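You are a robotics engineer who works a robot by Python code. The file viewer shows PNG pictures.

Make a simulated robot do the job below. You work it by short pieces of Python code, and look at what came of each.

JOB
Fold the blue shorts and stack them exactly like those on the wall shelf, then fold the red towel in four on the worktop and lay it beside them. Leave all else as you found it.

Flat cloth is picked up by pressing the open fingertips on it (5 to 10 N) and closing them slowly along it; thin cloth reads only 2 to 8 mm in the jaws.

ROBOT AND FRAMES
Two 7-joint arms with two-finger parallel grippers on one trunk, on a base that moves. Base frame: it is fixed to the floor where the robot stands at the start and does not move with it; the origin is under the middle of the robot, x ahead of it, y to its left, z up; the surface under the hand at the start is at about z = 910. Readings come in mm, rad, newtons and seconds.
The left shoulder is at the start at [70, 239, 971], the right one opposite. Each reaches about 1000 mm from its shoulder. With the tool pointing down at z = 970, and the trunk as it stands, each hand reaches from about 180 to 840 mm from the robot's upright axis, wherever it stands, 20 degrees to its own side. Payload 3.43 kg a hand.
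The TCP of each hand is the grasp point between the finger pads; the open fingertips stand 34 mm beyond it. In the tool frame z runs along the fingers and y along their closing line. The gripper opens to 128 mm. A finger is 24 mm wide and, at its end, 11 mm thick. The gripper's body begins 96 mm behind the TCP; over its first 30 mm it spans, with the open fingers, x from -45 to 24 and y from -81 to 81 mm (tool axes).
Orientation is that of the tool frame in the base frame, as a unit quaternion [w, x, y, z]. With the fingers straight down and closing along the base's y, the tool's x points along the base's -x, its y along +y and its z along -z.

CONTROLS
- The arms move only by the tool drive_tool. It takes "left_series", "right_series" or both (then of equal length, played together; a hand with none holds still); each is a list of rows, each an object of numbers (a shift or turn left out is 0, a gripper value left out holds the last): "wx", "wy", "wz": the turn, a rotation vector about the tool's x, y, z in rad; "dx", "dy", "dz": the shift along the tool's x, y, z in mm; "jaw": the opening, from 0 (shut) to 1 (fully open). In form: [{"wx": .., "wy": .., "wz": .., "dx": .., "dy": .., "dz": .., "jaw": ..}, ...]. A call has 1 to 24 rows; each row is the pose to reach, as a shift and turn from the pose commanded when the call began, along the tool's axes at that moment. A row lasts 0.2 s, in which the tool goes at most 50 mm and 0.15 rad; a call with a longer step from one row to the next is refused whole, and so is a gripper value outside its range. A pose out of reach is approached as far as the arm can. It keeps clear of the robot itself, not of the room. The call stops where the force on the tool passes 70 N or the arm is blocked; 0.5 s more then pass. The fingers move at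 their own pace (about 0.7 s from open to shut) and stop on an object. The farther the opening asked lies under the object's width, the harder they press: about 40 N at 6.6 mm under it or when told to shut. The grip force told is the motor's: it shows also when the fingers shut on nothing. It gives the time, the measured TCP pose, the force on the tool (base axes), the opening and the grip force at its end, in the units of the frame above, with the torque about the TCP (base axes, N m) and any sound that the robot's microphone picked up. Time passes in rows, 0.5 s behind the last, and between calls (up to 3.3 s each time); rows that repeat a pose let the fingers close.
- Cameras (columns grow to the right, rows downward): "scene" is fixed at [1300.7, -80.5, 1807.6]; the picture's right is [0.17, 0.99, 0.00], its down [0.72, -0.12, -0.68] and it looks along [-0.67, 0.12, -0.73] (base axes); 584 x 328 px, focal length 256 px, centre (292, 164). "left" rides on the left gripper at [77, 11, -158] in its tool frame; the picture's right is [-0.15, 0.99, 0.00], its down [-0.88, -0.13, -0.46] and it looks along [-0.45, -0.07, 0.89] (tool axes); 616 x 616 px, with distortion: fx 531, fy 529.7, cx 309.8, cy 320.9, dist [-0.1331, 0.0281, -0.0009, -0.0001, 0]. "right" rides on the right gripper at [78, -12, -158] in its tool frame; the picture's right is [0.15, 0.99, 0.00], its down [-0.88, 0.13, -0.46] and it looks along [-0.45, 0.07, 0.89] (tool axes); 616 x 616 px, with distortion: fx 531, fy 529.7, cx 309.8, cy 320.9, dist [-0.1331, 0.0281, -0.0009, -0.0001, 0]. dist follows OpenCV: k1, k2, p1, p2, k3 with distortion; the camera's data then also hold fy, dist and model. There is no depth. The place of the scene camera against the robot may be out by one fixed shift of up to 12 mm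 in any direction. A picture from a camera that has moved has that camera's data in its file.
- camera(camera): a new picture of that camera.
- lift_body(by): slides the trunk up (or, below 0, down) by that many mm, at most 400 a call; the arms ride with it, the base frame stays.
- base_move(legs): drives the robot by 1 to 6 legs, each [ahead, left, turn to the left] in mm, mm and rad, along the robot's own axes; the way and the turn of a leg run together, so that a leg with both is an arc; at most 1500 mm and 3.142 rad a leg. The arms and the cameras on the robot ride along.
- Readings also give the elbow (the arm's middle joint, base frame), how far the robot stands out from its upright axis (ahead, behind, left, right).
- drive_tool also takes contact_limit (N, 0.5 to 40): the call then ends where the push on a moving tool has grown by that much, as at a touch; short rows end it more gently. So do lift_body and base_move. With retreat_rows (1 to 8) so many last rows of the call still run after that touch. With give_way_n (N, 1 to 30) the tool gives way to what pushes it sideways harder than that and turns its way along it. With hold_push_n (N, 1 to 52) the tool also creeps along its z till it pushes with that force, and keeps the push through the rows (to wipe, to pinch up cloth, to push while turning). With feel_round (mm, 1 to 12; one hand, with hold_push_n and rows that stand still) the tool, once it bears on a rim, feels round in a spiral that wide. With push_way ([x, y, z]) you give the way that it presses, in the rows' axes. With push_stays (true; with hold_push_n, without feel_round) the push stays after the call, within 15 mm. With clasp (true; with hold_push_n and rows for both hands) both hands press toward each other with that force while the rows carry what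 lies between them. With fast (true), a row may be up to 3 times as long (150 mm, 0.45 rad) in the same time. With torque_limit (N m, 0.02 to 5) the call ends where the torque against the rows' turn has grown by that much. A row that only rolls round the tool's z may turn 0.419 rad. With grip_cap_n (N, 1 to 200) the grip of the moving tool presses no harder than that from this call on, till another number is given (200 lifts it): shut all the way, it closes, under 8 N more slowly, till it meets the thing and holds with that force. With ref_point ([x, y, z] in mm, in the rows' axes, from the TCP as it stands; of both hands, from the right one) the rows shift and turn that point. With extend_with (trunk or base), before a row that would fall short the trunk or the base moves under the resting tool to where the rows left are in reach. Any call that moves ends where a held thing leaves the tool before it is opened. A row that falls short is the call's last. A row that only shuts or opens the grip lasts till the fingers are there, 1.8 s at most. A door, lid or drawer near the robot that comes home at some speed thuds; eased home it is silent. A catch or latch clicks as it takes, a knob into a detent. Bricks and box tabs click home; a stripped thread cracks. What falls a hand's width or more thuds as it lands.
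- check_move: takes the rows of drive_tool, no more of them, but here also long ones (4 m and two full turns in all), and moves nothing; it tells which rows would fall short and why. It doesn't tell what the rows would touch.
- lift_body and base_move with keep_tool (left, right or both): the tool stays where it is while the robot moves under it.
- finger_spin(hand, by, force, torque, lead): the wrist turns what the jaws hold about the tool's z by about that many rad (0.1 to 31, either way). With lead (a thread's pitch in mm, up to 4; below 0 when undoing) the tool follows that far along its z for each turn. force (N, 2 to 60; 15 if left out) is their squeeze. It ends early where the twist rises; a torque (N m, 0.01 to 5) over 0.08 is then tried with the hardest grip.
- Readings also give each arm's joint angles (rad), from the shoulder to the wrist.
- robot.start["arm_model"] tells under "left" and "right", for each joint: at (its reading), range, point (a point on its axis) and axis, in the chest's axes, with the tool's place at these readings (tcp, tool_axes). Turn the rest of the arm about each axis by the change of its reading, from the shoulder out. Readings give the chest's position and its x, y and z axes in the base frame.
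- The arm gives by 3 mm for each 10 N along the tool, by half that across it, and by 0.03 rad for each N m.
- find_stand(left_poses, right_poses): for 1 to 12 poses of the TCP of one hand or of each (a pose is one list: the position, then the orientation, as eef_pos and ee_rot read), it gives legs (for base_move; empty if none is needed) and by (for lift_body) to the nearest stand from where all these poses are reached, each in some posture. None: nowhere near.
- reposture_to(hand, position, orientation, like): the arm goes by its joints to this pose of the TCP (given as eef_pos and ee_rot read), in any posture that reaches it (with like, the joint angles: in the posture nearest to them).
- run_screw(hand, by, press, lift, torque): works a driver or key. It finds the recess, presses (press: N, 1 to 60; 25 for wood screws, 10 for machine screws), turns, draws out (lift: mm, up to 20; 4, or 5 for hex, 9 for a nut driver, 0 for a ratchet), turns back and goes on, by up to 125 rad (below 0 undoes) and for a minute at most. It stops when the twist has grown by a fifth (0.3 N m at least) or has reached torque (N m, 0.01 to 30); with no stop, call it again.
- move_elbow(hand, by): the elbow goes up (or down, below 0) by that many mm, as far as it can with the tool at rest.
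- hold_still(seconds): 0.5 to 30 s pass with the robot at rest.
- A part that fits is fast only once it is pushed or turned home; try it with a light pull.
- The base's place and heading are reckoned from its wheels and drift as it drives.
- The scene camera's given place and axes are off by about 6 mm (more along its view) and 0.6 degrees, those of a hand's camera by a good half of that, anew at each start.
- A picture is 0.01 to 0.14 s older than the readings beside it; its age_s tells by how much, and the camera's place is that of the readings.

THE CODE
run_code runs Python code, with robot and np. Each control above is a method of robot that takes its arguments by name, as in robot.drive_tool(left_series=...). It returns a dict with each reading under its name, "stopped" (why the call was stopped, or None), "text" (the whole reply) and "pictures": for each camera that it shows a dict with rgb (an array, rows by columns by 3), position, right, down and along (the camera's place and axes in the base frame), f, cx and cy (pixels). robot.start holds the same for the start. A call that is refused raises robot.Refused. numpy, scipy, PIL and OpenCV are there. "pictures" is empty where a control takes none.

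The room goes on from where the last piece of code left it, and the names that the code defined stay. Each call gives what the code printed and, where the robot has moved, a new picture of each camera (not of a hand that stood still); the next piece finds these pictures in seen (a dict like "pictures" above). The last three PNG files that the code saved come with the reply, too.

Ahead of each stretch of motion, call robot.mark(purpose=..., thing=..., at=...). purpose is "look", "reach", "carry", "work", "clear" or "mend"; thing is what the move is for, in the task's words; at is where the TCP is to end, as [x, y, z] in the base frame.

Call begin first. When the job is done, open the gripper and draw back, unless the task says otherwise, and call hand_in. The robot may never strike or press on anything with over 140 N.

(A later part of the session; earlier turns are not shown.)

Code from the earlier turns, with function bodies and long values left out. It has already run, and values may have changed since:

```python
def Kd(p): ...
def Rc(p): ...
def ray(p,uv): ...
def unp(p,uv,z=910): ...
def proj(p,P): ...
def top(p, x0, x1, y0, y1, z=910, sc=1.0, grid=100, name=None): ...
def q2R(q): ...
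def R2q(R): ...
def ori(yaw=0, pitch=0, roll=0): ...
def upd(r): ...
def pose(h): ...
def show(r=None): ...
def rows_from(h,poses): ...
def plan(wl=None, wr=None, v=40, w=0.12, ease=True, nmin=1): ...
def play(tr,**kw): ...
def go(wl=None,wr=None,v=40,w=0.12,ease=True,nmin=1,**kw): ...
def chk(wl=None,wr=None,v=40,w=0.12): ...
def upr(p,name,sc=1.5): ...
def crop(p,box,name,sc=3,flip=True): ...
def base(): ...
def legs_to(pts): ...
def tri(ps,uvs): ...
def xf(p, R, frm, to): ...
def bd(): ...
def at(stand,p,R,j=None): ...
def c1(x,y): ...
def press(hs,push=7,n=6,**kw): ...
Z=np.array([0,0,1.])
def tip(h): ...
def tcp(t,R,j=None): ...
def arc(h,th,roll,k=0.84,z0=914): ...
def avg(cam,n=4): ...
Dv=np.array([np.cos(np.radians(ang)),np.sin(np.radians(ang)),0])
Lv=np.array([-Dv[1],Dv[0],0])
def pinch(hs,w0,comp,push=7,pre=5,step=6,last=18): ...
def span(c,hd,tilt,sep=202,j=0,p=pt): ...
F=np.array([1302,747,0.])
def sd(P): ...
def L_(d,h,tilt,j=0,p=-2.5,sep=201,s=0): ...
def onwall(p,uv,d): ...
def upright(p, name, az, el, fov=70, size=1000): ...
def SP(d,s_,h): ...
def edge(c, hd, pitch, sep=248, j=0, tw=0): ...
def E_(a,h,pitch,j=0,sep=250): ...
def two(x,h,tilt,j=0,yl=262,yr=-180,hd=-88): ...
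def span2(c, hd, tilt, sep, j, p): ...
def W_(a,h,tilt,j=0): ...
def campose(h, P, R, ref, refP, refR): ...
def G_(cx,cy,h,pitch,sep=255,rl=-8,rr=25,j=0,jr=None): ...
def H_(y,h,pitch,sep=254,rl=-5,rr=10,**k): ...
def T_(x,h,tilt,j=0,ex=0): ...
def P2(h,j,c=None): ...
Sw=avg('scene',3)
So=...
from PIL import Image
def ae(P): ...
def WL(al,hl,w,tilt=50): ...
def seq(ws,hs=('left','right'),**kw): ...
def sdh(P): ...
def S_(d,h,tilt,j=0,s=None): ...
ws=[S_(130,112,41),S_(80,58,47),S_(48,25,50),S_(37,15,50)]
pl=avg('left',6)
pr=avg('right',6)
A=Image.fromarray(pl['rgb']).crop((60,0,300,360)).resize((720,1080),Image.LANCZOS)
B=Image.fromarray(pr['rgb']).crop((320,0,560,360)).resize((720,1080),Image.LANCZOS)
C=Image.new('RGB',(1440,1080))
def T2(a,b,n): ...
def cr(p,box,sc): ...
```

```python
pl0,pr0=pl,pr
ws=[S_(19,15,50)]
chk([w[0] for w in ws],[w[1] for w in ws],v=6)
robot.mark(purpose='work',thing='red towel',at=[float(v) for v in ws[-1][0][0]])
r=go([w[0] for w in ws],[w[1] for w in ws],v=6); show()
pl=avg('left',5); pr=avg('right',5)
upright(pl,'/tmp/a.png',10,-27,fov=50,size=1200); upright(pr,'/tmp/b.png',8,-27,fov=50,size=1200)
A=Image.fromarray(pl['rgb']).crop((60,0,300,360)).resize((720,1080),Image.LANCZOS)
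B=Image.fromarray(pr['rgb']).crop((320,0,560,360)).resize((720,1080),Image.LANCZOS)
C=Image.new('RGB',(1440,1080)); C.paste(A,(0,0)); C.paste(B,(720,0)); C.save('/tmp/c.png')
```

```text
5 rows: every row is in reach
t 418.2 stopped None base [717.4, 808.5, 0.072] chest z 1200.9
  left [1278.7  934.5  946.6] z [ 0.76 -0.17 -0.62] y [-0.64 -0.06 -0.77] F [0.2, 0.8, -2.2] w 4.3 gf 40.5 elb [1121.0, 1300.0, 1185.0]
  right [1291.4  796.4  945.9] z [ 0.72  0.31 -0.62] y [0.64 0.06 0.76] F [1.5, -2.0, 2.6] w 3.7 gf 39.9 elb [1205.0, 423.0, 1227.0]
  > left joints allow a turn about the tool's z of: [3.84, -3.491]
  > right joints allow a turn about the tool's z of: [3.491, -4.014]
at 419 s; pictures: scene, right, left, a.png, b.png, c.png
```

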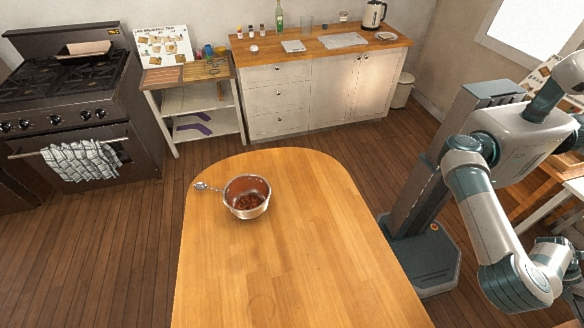

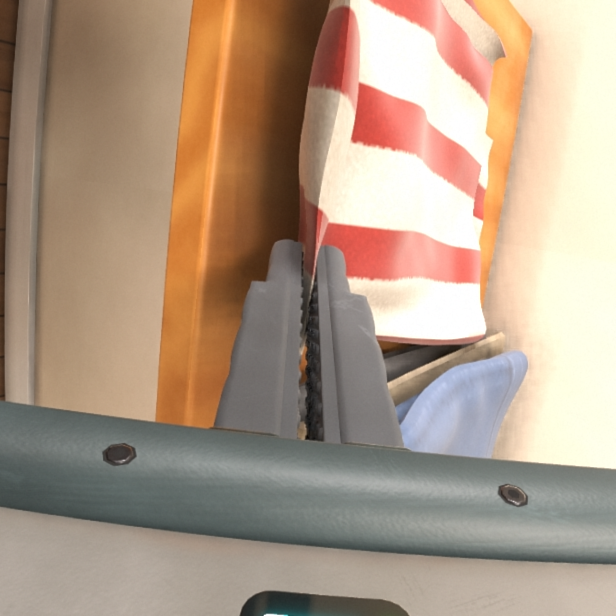

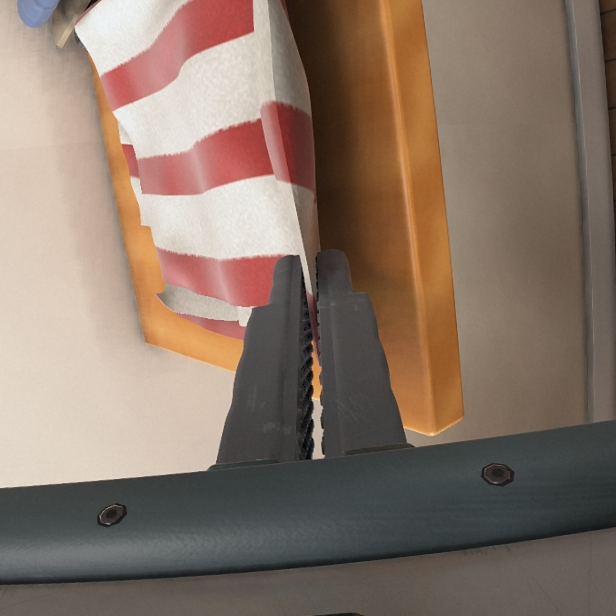

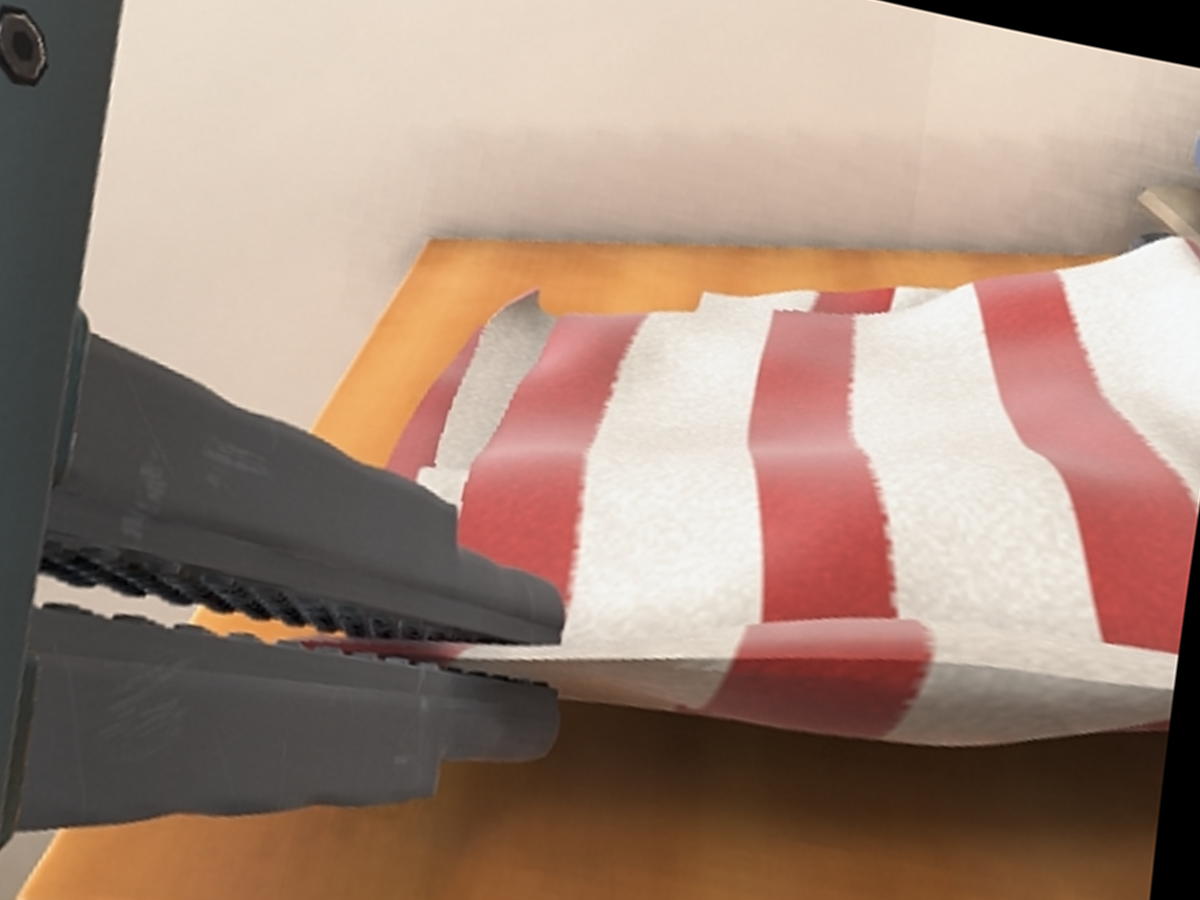

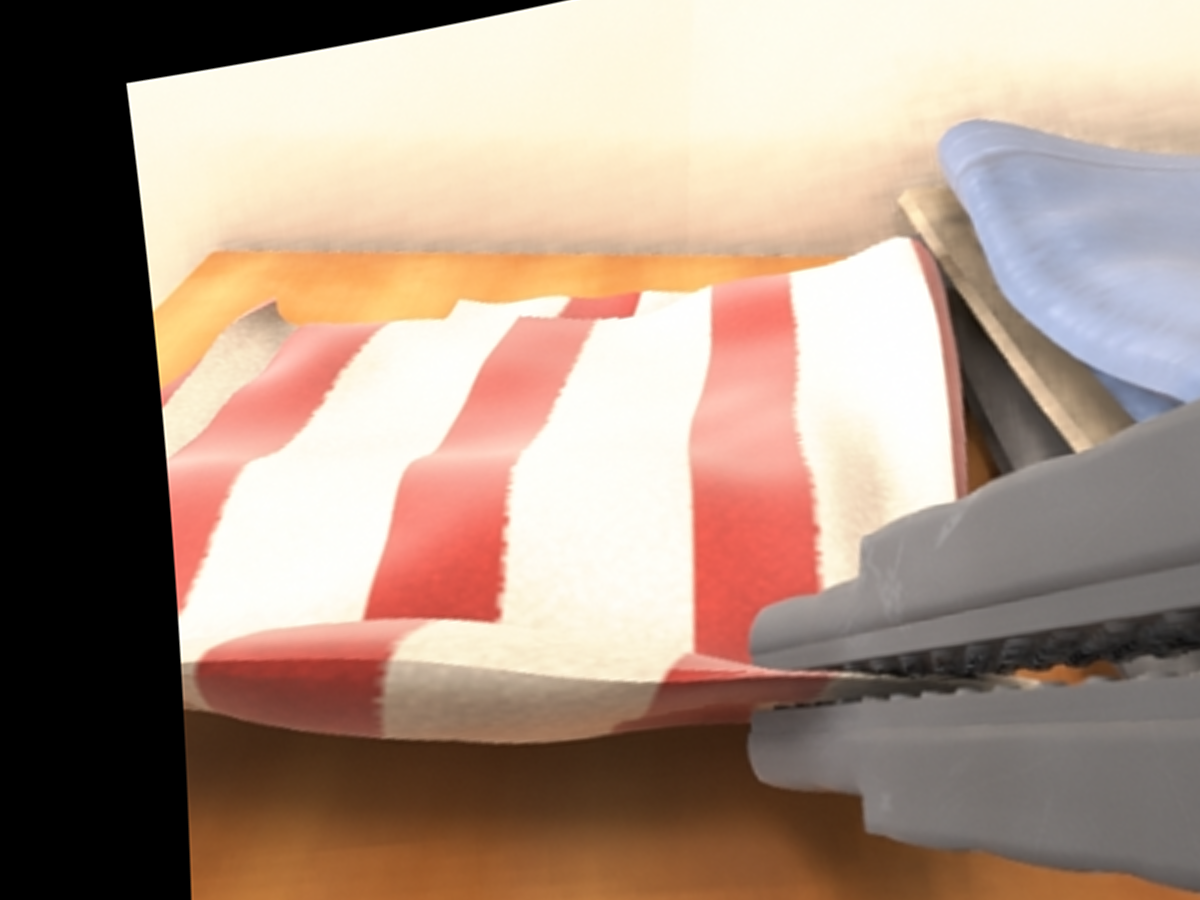

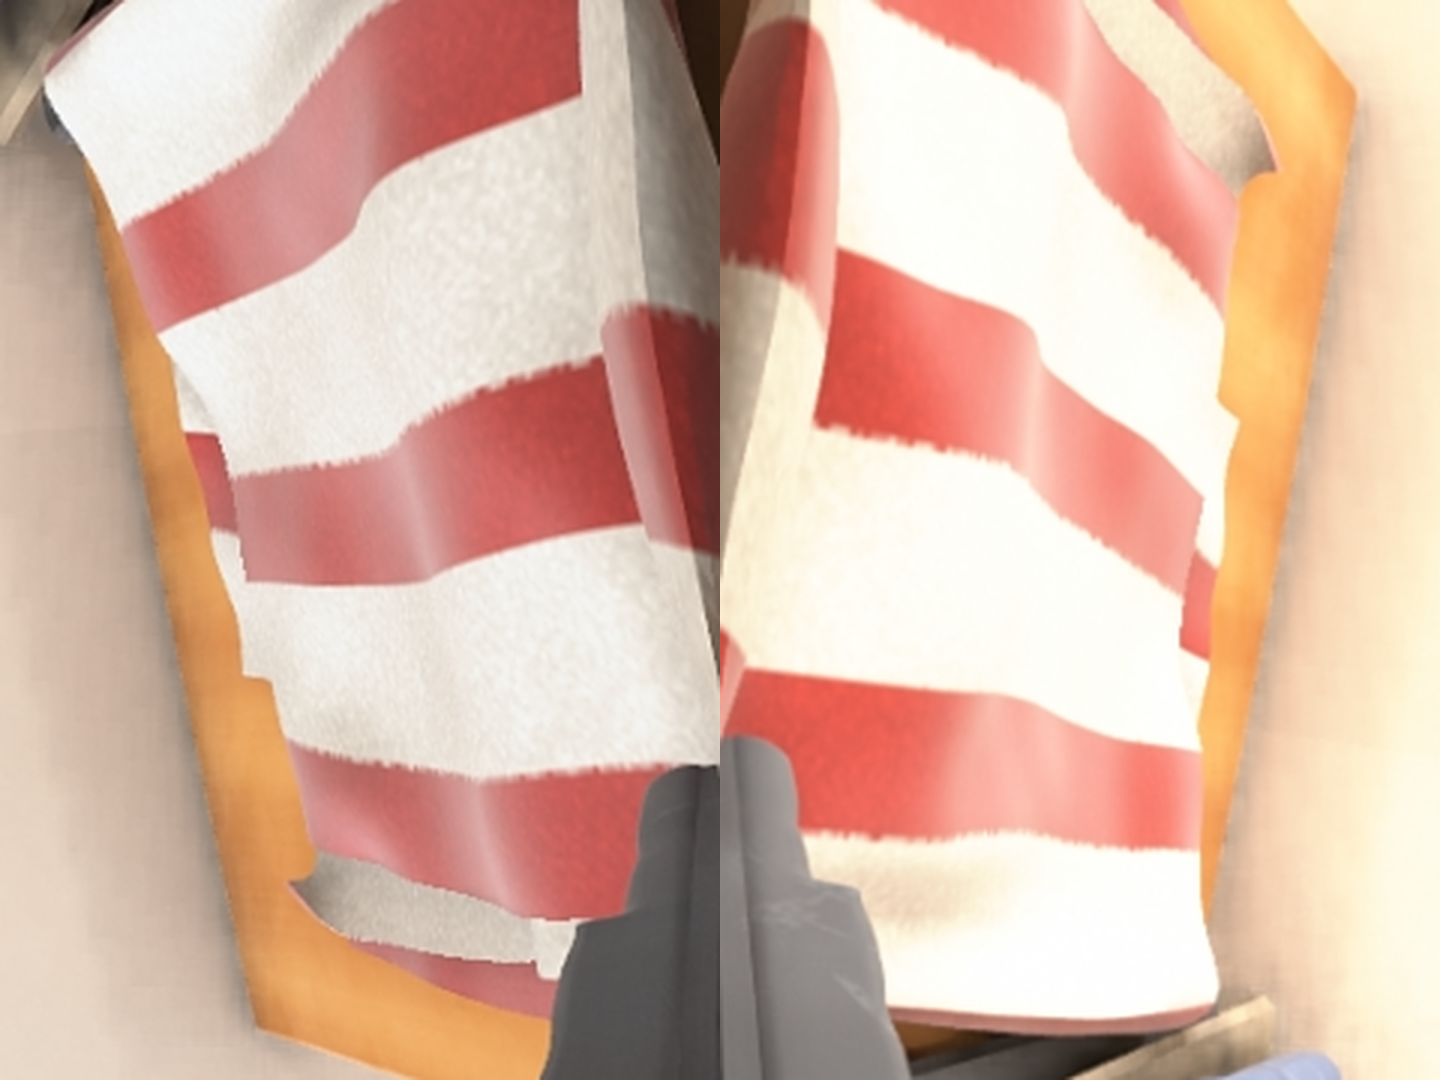

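```python
T2((642,304),(776,277),'fold crease mid R')
T2((680,545),(800,22),'fold crease mid L')
T2((288,883),(1275,171),'grey corner')
T2((243,675),(1239,420),'white corner')
T2((246,581),(1203,497),'mid stripe end L')
T2((158,333),(1201,750),'right stripe end L')
T2((46,80),(1216,998),'right corner')
T2((316,848),(1238,200),'top corner')
T2((257,1028),(1357,93),'shelf corner')
T2((430,580),(1035,335),'ridge mid')
print(sdh(unp(pl,[(431,433),(392,20)],910)),sdh(unp(pr,[(222,20),(188,420)],910)))
for n in('Sv','Sr','Ss'):
    top(globals()[n],750,1250,-250,420,z=912,sc=1.5,grid=100,name=f'/tmp/{n}.png')
```

```text
fold crease mid R [[-11. 120.  40.]] [1.3 1.3]
fold crease mid L [[-13. 144.  40.]] [1.8 1.8]
grey corner [[207. 198.   8.]] [1.8 1.8]
white corner [[241. 149.  -4.]] [1.5 1.5]
mid stripe end L [[221. 128.  -2.]] [1.5 1.5]
right stripe end L [[221.  70.   9.]] [1. 1.]
right corner [[221.  14.  24.]] [0.8 0.8]
top corner [[206. 191.   0.]] [1.3 1.3]
shelf corner [[310. 251. -12.]] [1.9 1.9]
ridge mid [[104. 139.  10.]] [1.8 1.8]
[[-21. 242.   0.]
 [-24.  97.   0.]] [[-26. 140.   0.]
 [-23.   2.   0.]]
at 419 s; pictures: Sv.png, Sr.png, Ss.png
```

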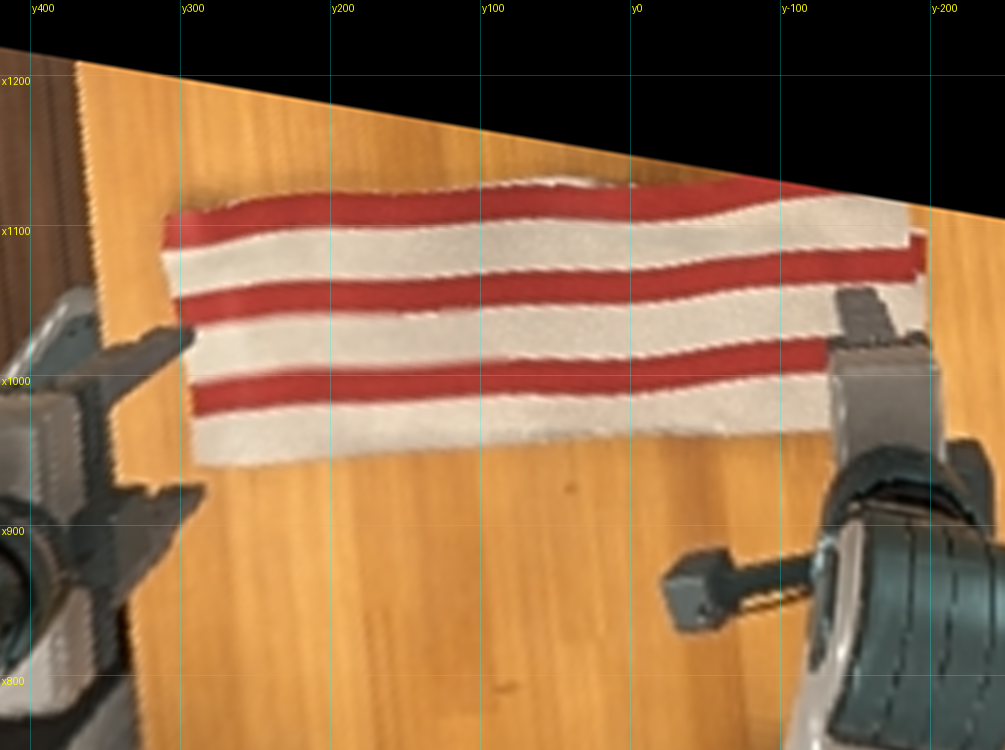

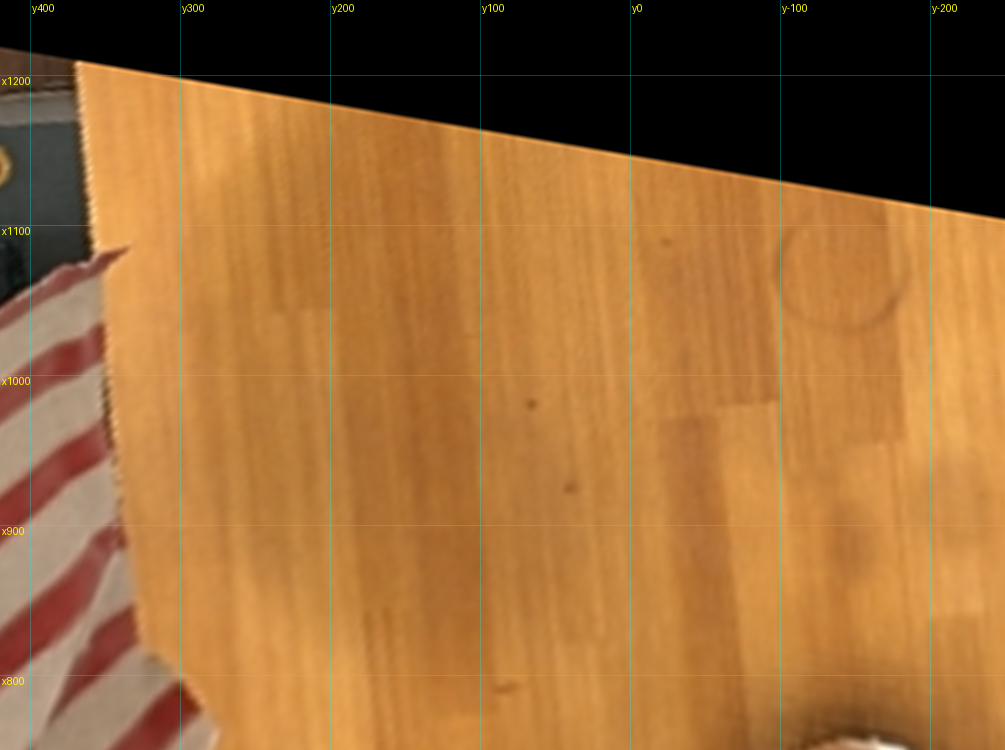

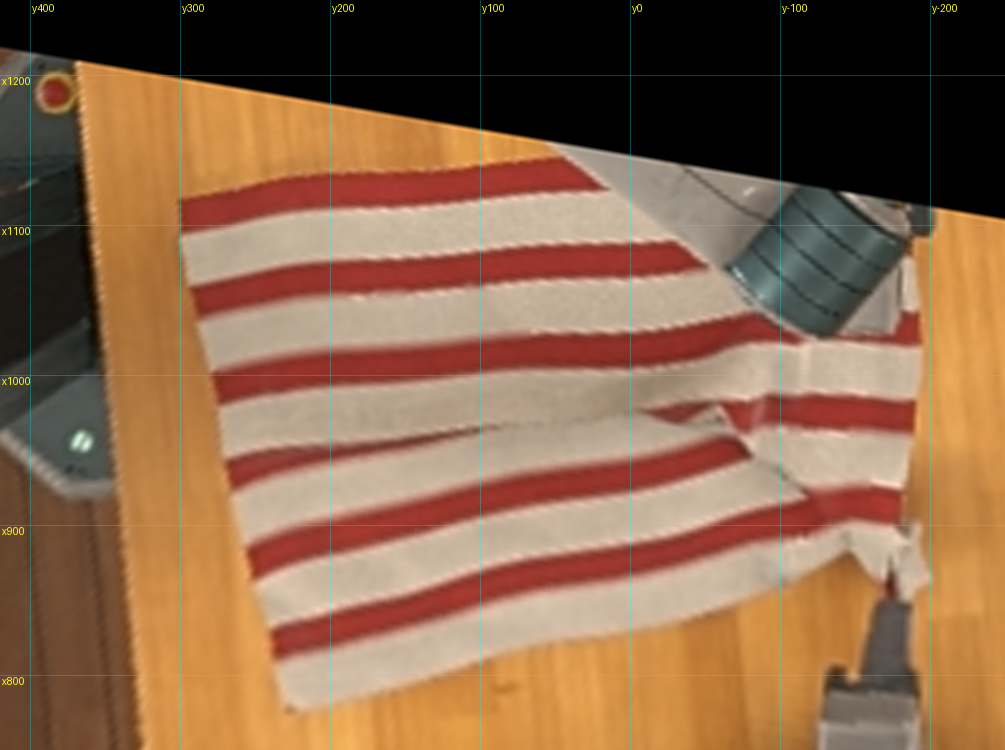

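```python
def SL(dl,hl,w,tilt=50):
    n=np.array([np.cos(np.radians(tilt)),np.sin(np.radians(tilt))]); c=np.array([dl,hl])+n*max(w,3.5)/2
    return S_(c[0],c[1],tilt,w/128)
def one(side,d,s,h,tilt,p,j):
    return span(F+Lv*s+Dv*d+Z*(910+h),95.2,tilt,0,j,p)[side]
rows=[SL(21,14,10),SL(21,14,20),SL(19,13.5,28),SL(10,13,30),SL(-6,13,30),SL(-26,14,30),SL(-42,22,30)]
wl=[one(0,-30,176,85,44,-12,0.2),one(0,70,160,120,36,-8,0.1),one(0,165,146,95,30,-4,0.0)]
wr=[one(1,-52,50,85,45,-14,0.4),one(1,-55,30,150,40,-14,0.7),one(1,-50,10,205,34,-14,1.0)]
chk([w[0] for w in rows]+wl+[one(0,218,138,12,30,-2,0),one(0,208,176,12,30,-2,0)],[w[1] for w in rows]+wr+[wr[-1]]*2)
robot.mark(purpose='clear',thing='red towel',at=[float(v) for v in rows[-1][0][0]])
r=seq(rows); show()
pl=avg('left',3); pr=avg('right',3)
upright(pl,'/tmp/a.png',10,-27,fov=55,size=1100); upright(pr,'/tmp/b.png',8,-27,fov=55,size=1100)
```

```text
14 rows: left hand would fall short: row 3, 4 (row 3: joint 4 at its end (1 is at the shoulder); short by 18.0 mm and 0.017 rad; another posture of the arm reaches the last pose; with extend_with the robot looks for a place from which the rows are in reach)
right hand would fall short: row 3, 4, 5, 6, 7, 8 (row 3: joint 4 at its end (1 is at the shoulder); short by 8.0 mm and 0.0 rad; another posture of the arm reaches the last pose; with extend_with the robot looks for a place from which the rows are in reach)
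t 420.7 stopped None base [717.5, 808.5, 0.072] chest z 1199.4
  left [1238.   930.7  958.5] z [ 0.76 -0.17 -0.62] y [-0.64 -0.06 -0.77] F [0.1, 1.1, -2.3] w 31.0 gf 0.1 elb [1126.0, 1292.0, 1186.0]
  right [1239.2  792.6  964.6] z [ 0.72  0.31 -0.62] y [0.64 0.06 0.77] F [1.0, -2.3, 2.5] w 28.5 gf 0.1 elb [1211.0, 440.0, 1236.0]
  > left hand out of reach, approached as far as the arm can: row 7 (row 7: joint 4 at its end (1 is at the shoulder); short by 12.0 mm and 0.0 rad)
  > left joints allow a turn about the tool's z of: [4.014, -3.316]
  > right joints allow a turn about the tool's z of: [3.316, -4.189]
at 421 s; pictures: scene, right, left, a.png, b.png
```

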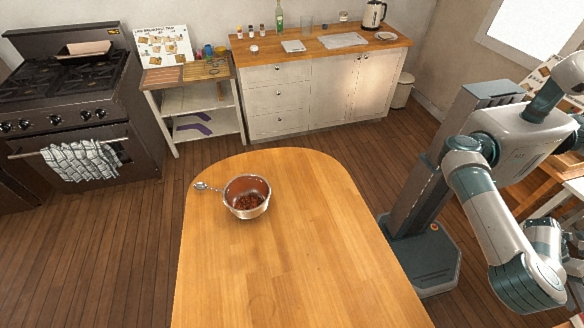

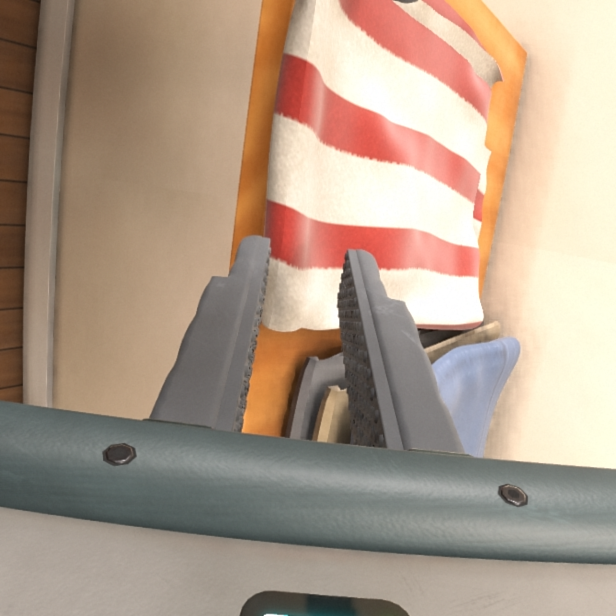

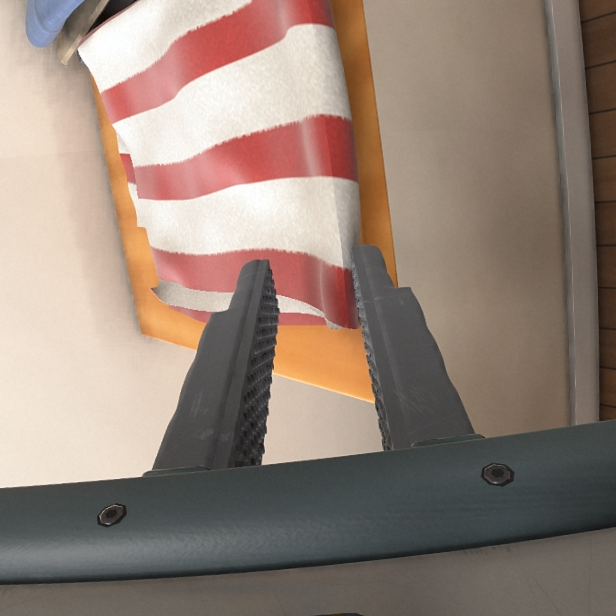

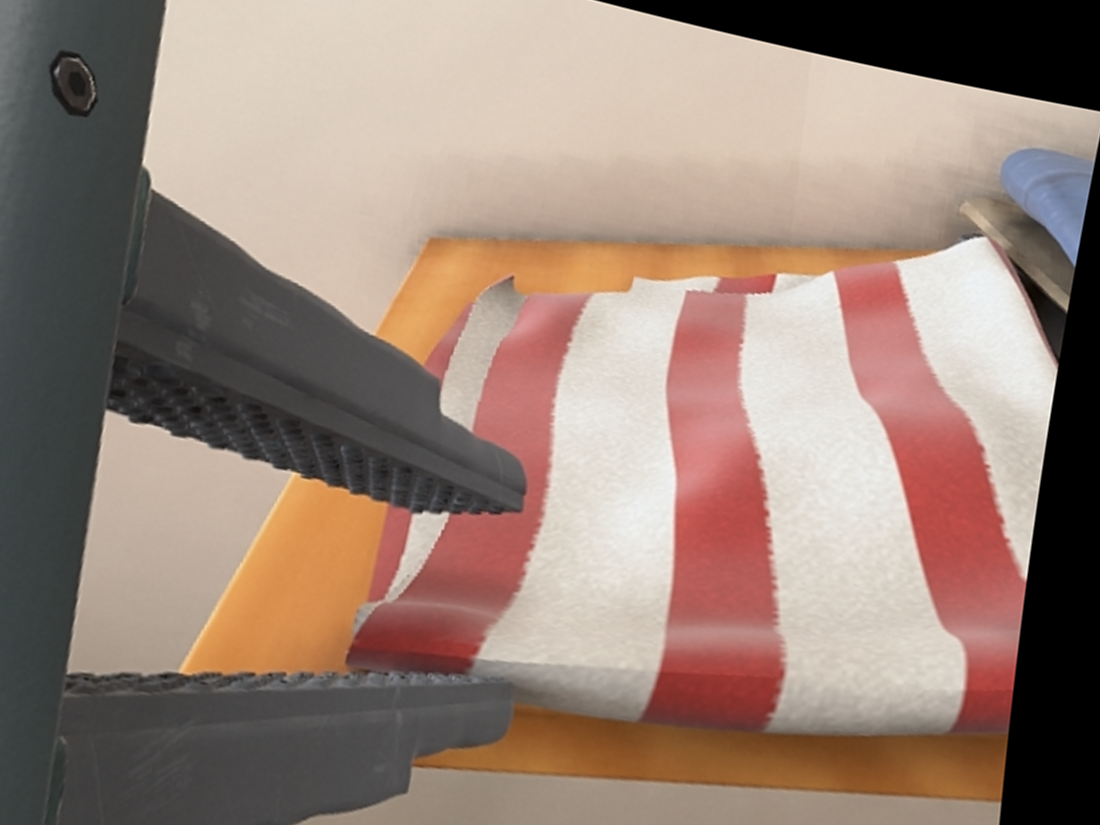

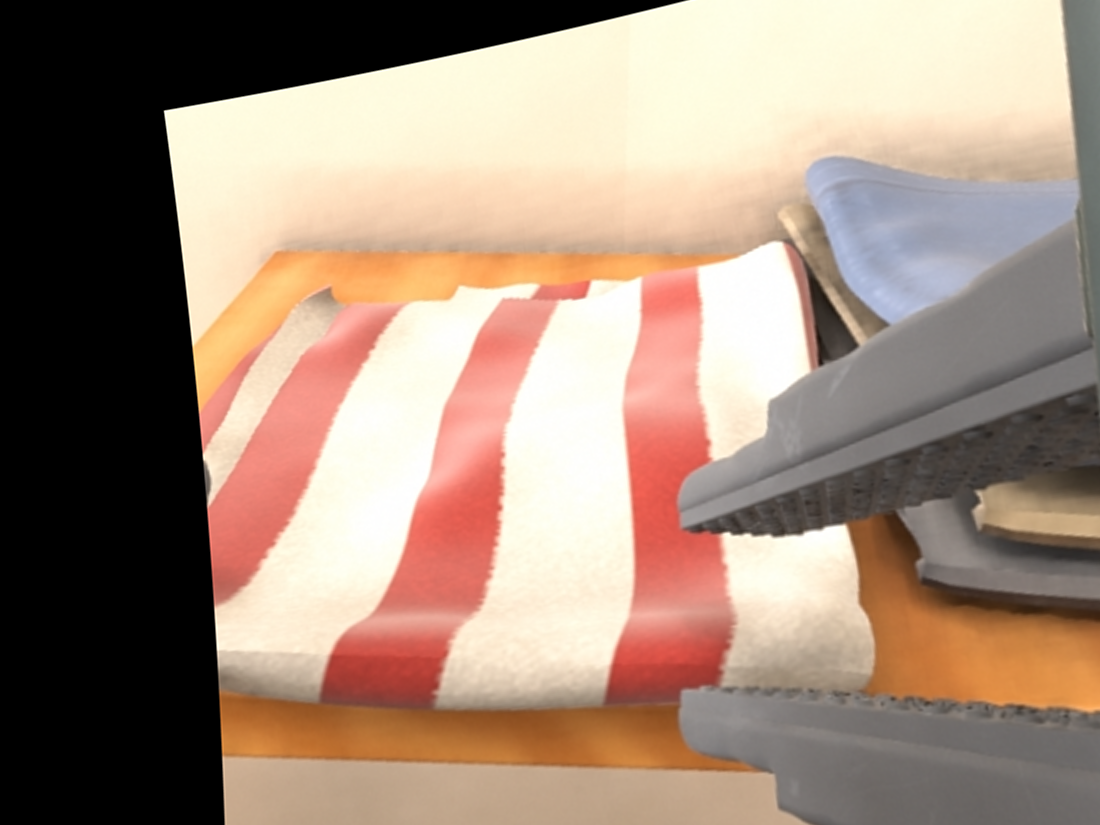

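```python
wl=[one(0,-10,178,80,42,-12,0.22),one(0,75,162,115,35,-8,0.1),one(0,170,146,90,30,-4,0.0)]
wr=[one(1,-24,54,85,42,-14,0.35),one(1,-24,25,160,34,-14,0.7),one(1,-20,-5,215,28,-14,1.0)]
r=chk(wl+[one(0,218,138,12,30,-2,0),one(0,208,176,12,30,-2,0)],wr+[wr[-1]]*2)
if 'short' not in r['text']:
    robot.mark(purpose='reach',thing='red towel',at=[float(v) for v in one(0,218,138,8,30,-2,0)[0]])
    r=go(wl,wr,v=30); show()
    pl=avg('left',5); pr=avg('right',5)
    _=top(pl,1220,1620,680,1060,z=916,sc=2.4,grid=50,name='/tmp/a.png')
    _=top(pr,1220,1640,380,1060,z=916,sc=1.7,grid=50,name='/tmp/b.png')
```

```text
11 rows: every row is in reach
t 423.7 stopped None base [717.4, 808.5, 0.07] chest z 1200.7
  left [1440.2  908.1 1029.2] z [ 0.5  -0.02 -0.87] y [-0.86 -0.07 -0.5 ] F [0.1, 0.6, -2.1] w 0.0 gf 31.3 elb [1162.0, 1210.0, 1278.0]
  right [1267.3  729.5 1154.2] z [ 0.43  0.28 -0.86] y [0.88 0.08 0.47] F [0.3, -2.8, 3.2] w 127.7 gf 0.0 elb [1103.0, 331.0, 1390.0]
  > left joints allow a turn about the tool's z of: [2.793, -3.84]
  > right joints allow a turn about the tool's z of: [2.967, -2.793]
at 424 s; pictures: scene, right, left, a.png, b.png
```

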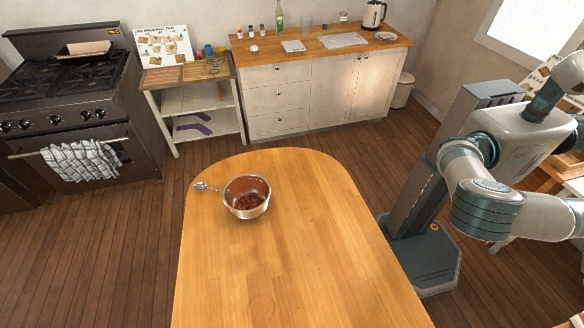

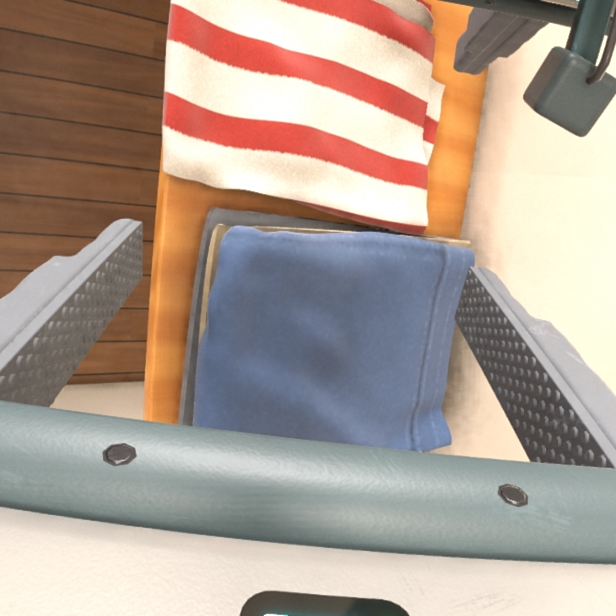

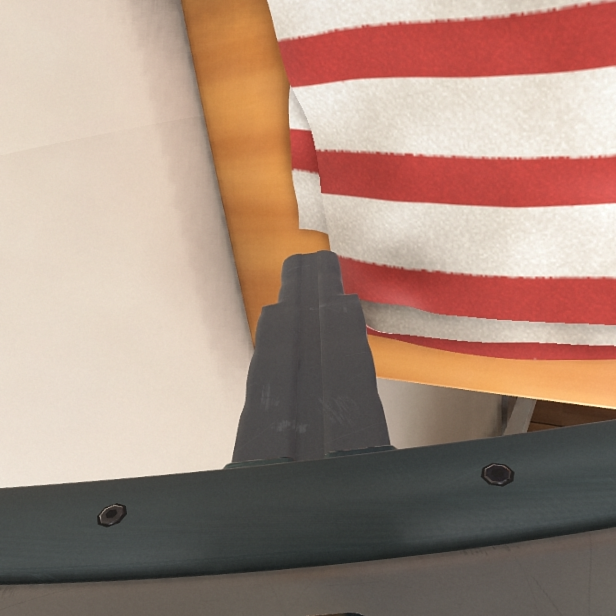

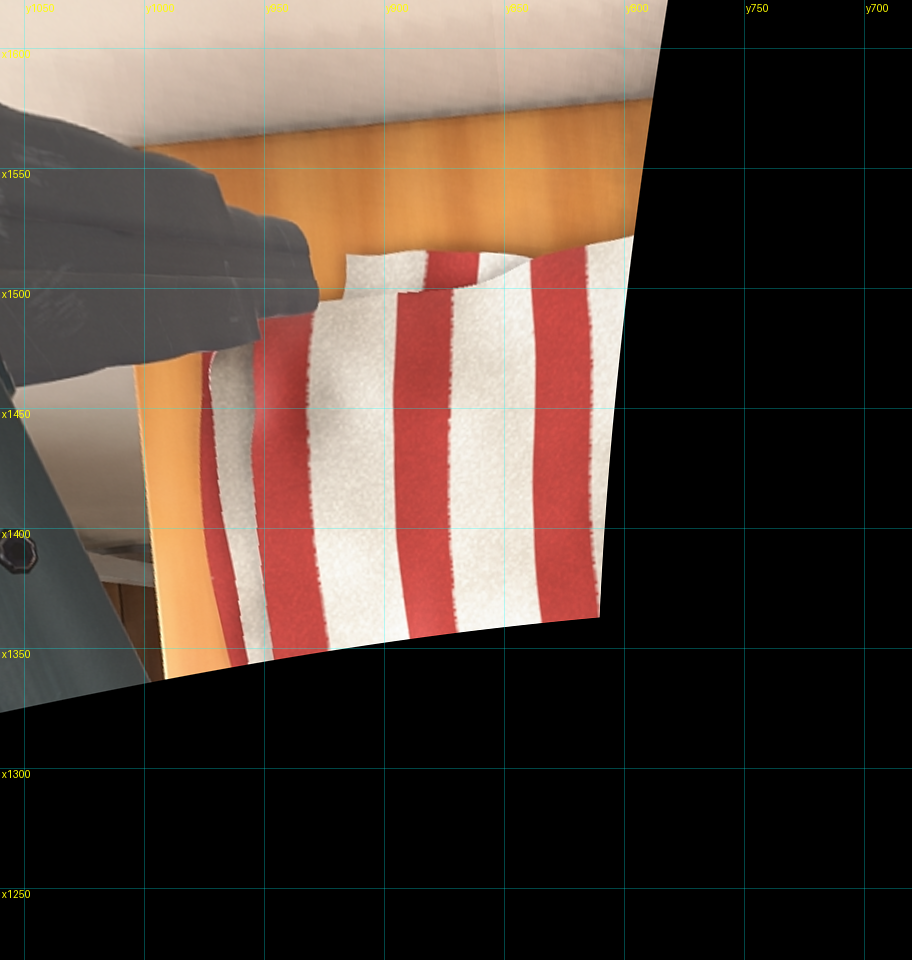

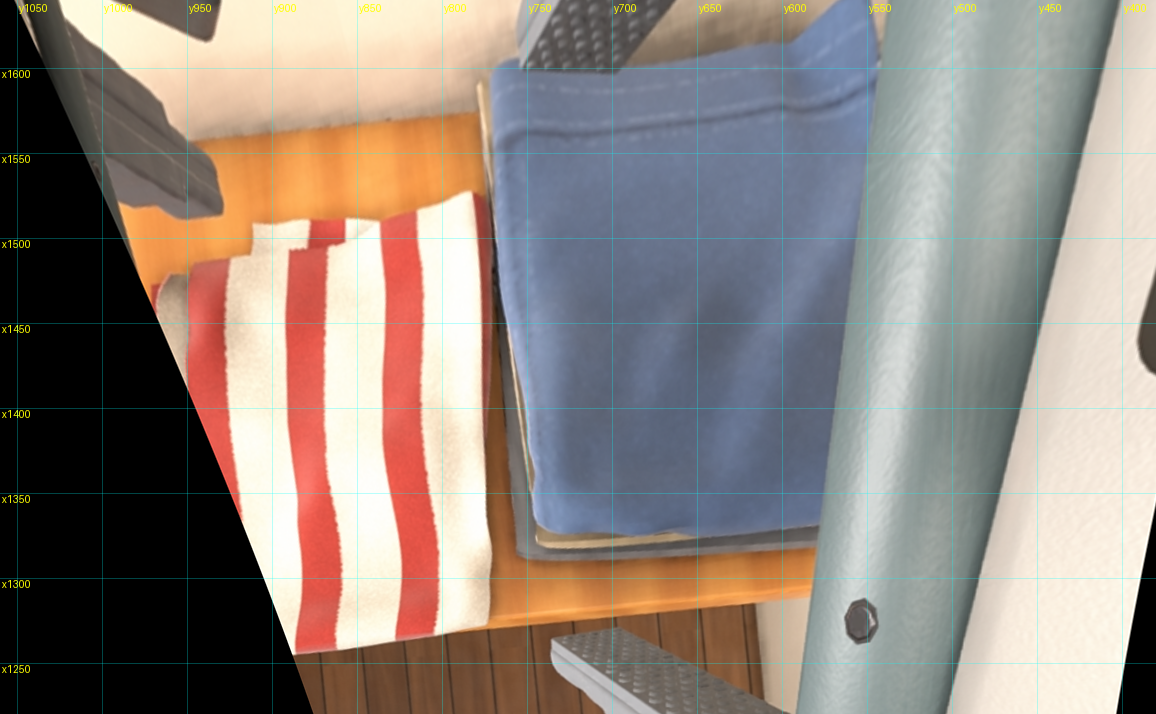

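```python
print(sdh(unp(pl,[(299,230),(329,234),(294,169),(321,175)],914)),sdh(unp(pr,[(445,85),(434,78)],914)))
wl=[one(0,205,136,40,30,-1,0),one(0,221.5,133,10.5,30,0,0)]
robot.mark(purpose='mend',thing='red towel',at=[float(v) for v in wl[-1][0]])
r=go(wl,None,v=20); r=press(['left'],push=4,n=4); show(); print(sdh(tip('left')))
pl=avg('left',3); pr=avg('right',3)
cr(pl,(220,100,420,330),5).rotate(-90,expand=True).save('/tmp/a.png')
cr(pr,(360,0,520,160),6).rotate(90,expand=True).save('/tmp/b.png')
```

```text
[[229. 150.   4.]
 [209. 152.   4.]
 [225. 115.   4.]
 [209. 119.   4.]] [[223. 145.   4.]
 [209. 148.   4.]]
t 426.4 stopped None base [717.4, 808.5, 0.072] chest z 1200.9
  left [1495.9  899.9  946.4] z [ 0.5   0.04 -0.87] y [-0.86 -0.08 -0.5 ] F [-1.1, 0.8, 3.5] w 0.0 gf 31.0 elb [1185.0, 1162.0, 1224.0]
  right [1266.6  729.2 1154.5] z [ 0.43  0.29 -0.86] y [0.88 0.08 0.47] F [0.8, -2.9, 2.4] w 127.7 gf 0.1 elb [1103.0, 331.0, 1390.0]
  > left joints allow a turn about the tool's z of: [2.793, -3.84]
[[224. 134.   7.]]
at 427 s; pictures: scene, left, a.png, b.png
```

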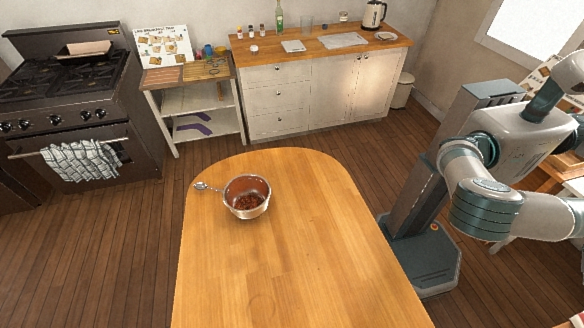

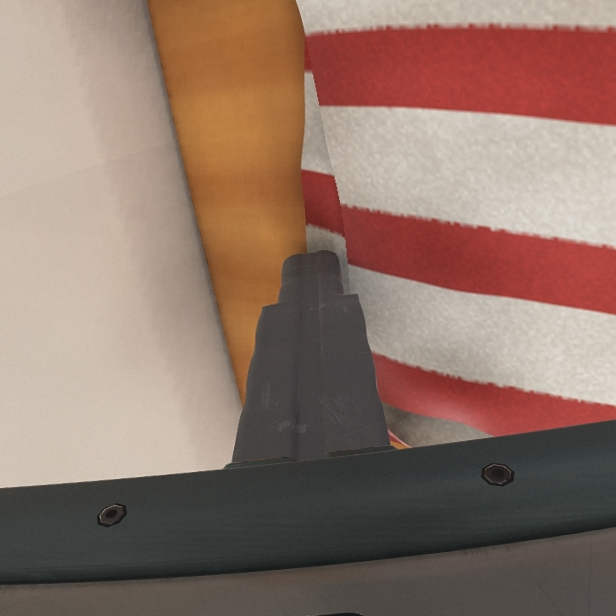

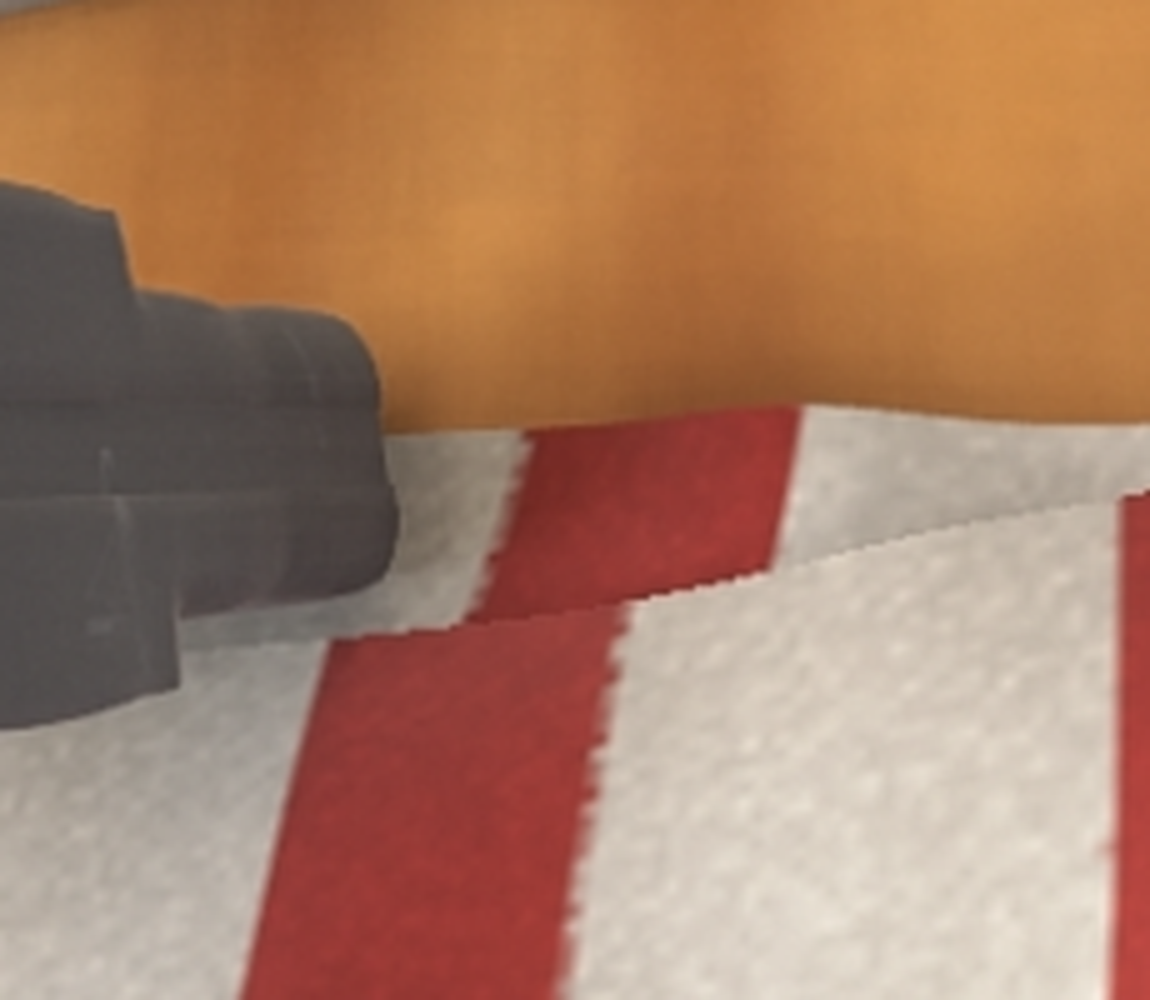

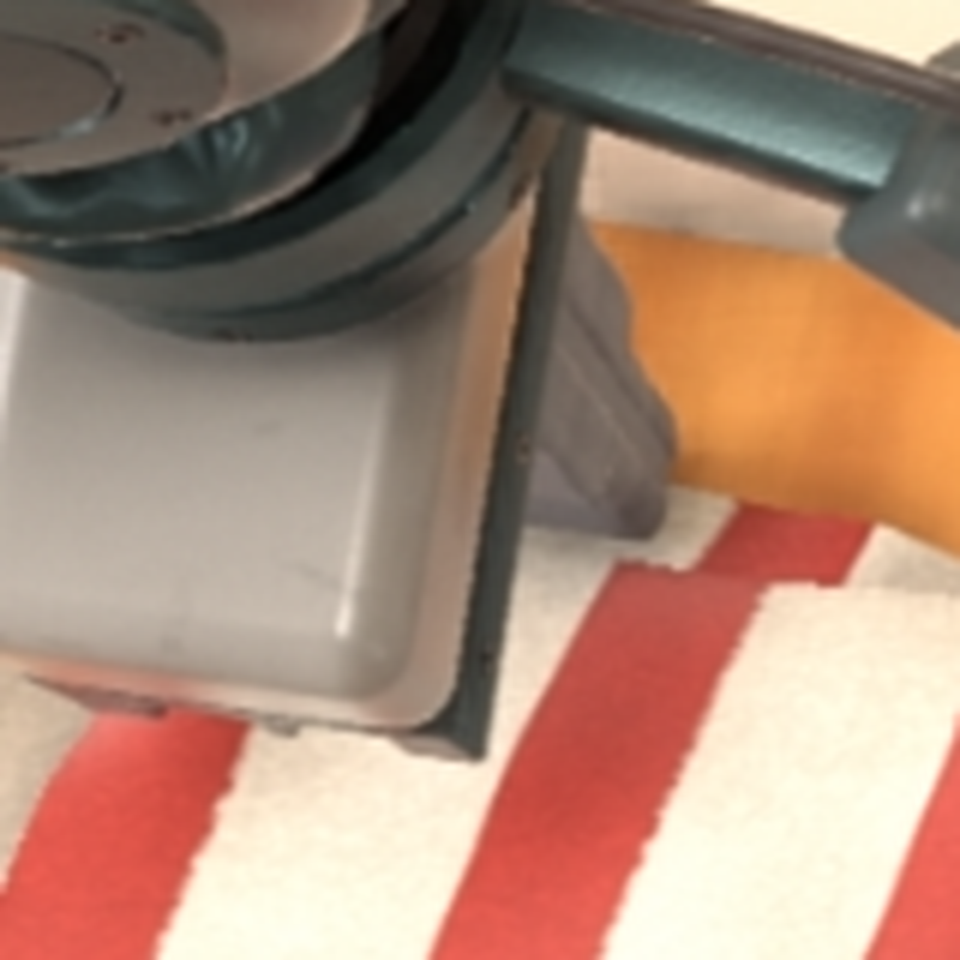

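```python
r=upd(robot.drive_tool(left_series=[dict(dx=float(-x)) for x in (2,6,11,16,21,26,31,35,38)],hold_push_n=5)); show(); print(sdh(tip('left')))
pl=avg('left',3); pr=avg('right',3)
_=top(pl,1320,1620,760,1020,z=914,sc=3,grid=50,name='/tmp/a.png')
_=top(pr,1220,1640,600,1060,z=916,sc=2.2,grid=50,name='/tmp/b.png')
```

```text
t 429.0 stopped None base [717.4, 808.5, 0.07] chest z 1200.8
  left [1494.   935.6  946.3] z [ 0.5   0.04 -0.86] y [-0.86 -0.08 -0.5 ] F [1.4, -1.9, 6.4] w 0.0 gf 30.7 elb [1175.0, 1194.0, 1224.0]
  right [1266.8  729.1 1154.4] z [ 0.43  0.29 -0.86] y [0.88 0.08 0.47] F [0.4, -2.8, 2.5] w 127.7 gf 0.1 elb [1103.0, 331.0, 1390.0]
  > left joints allow a turn about the tool's z of: [2.793, -3.84]
[[226. 169.   7.]]
at 429 s; pictures: scene, left, a.png, b.png
```

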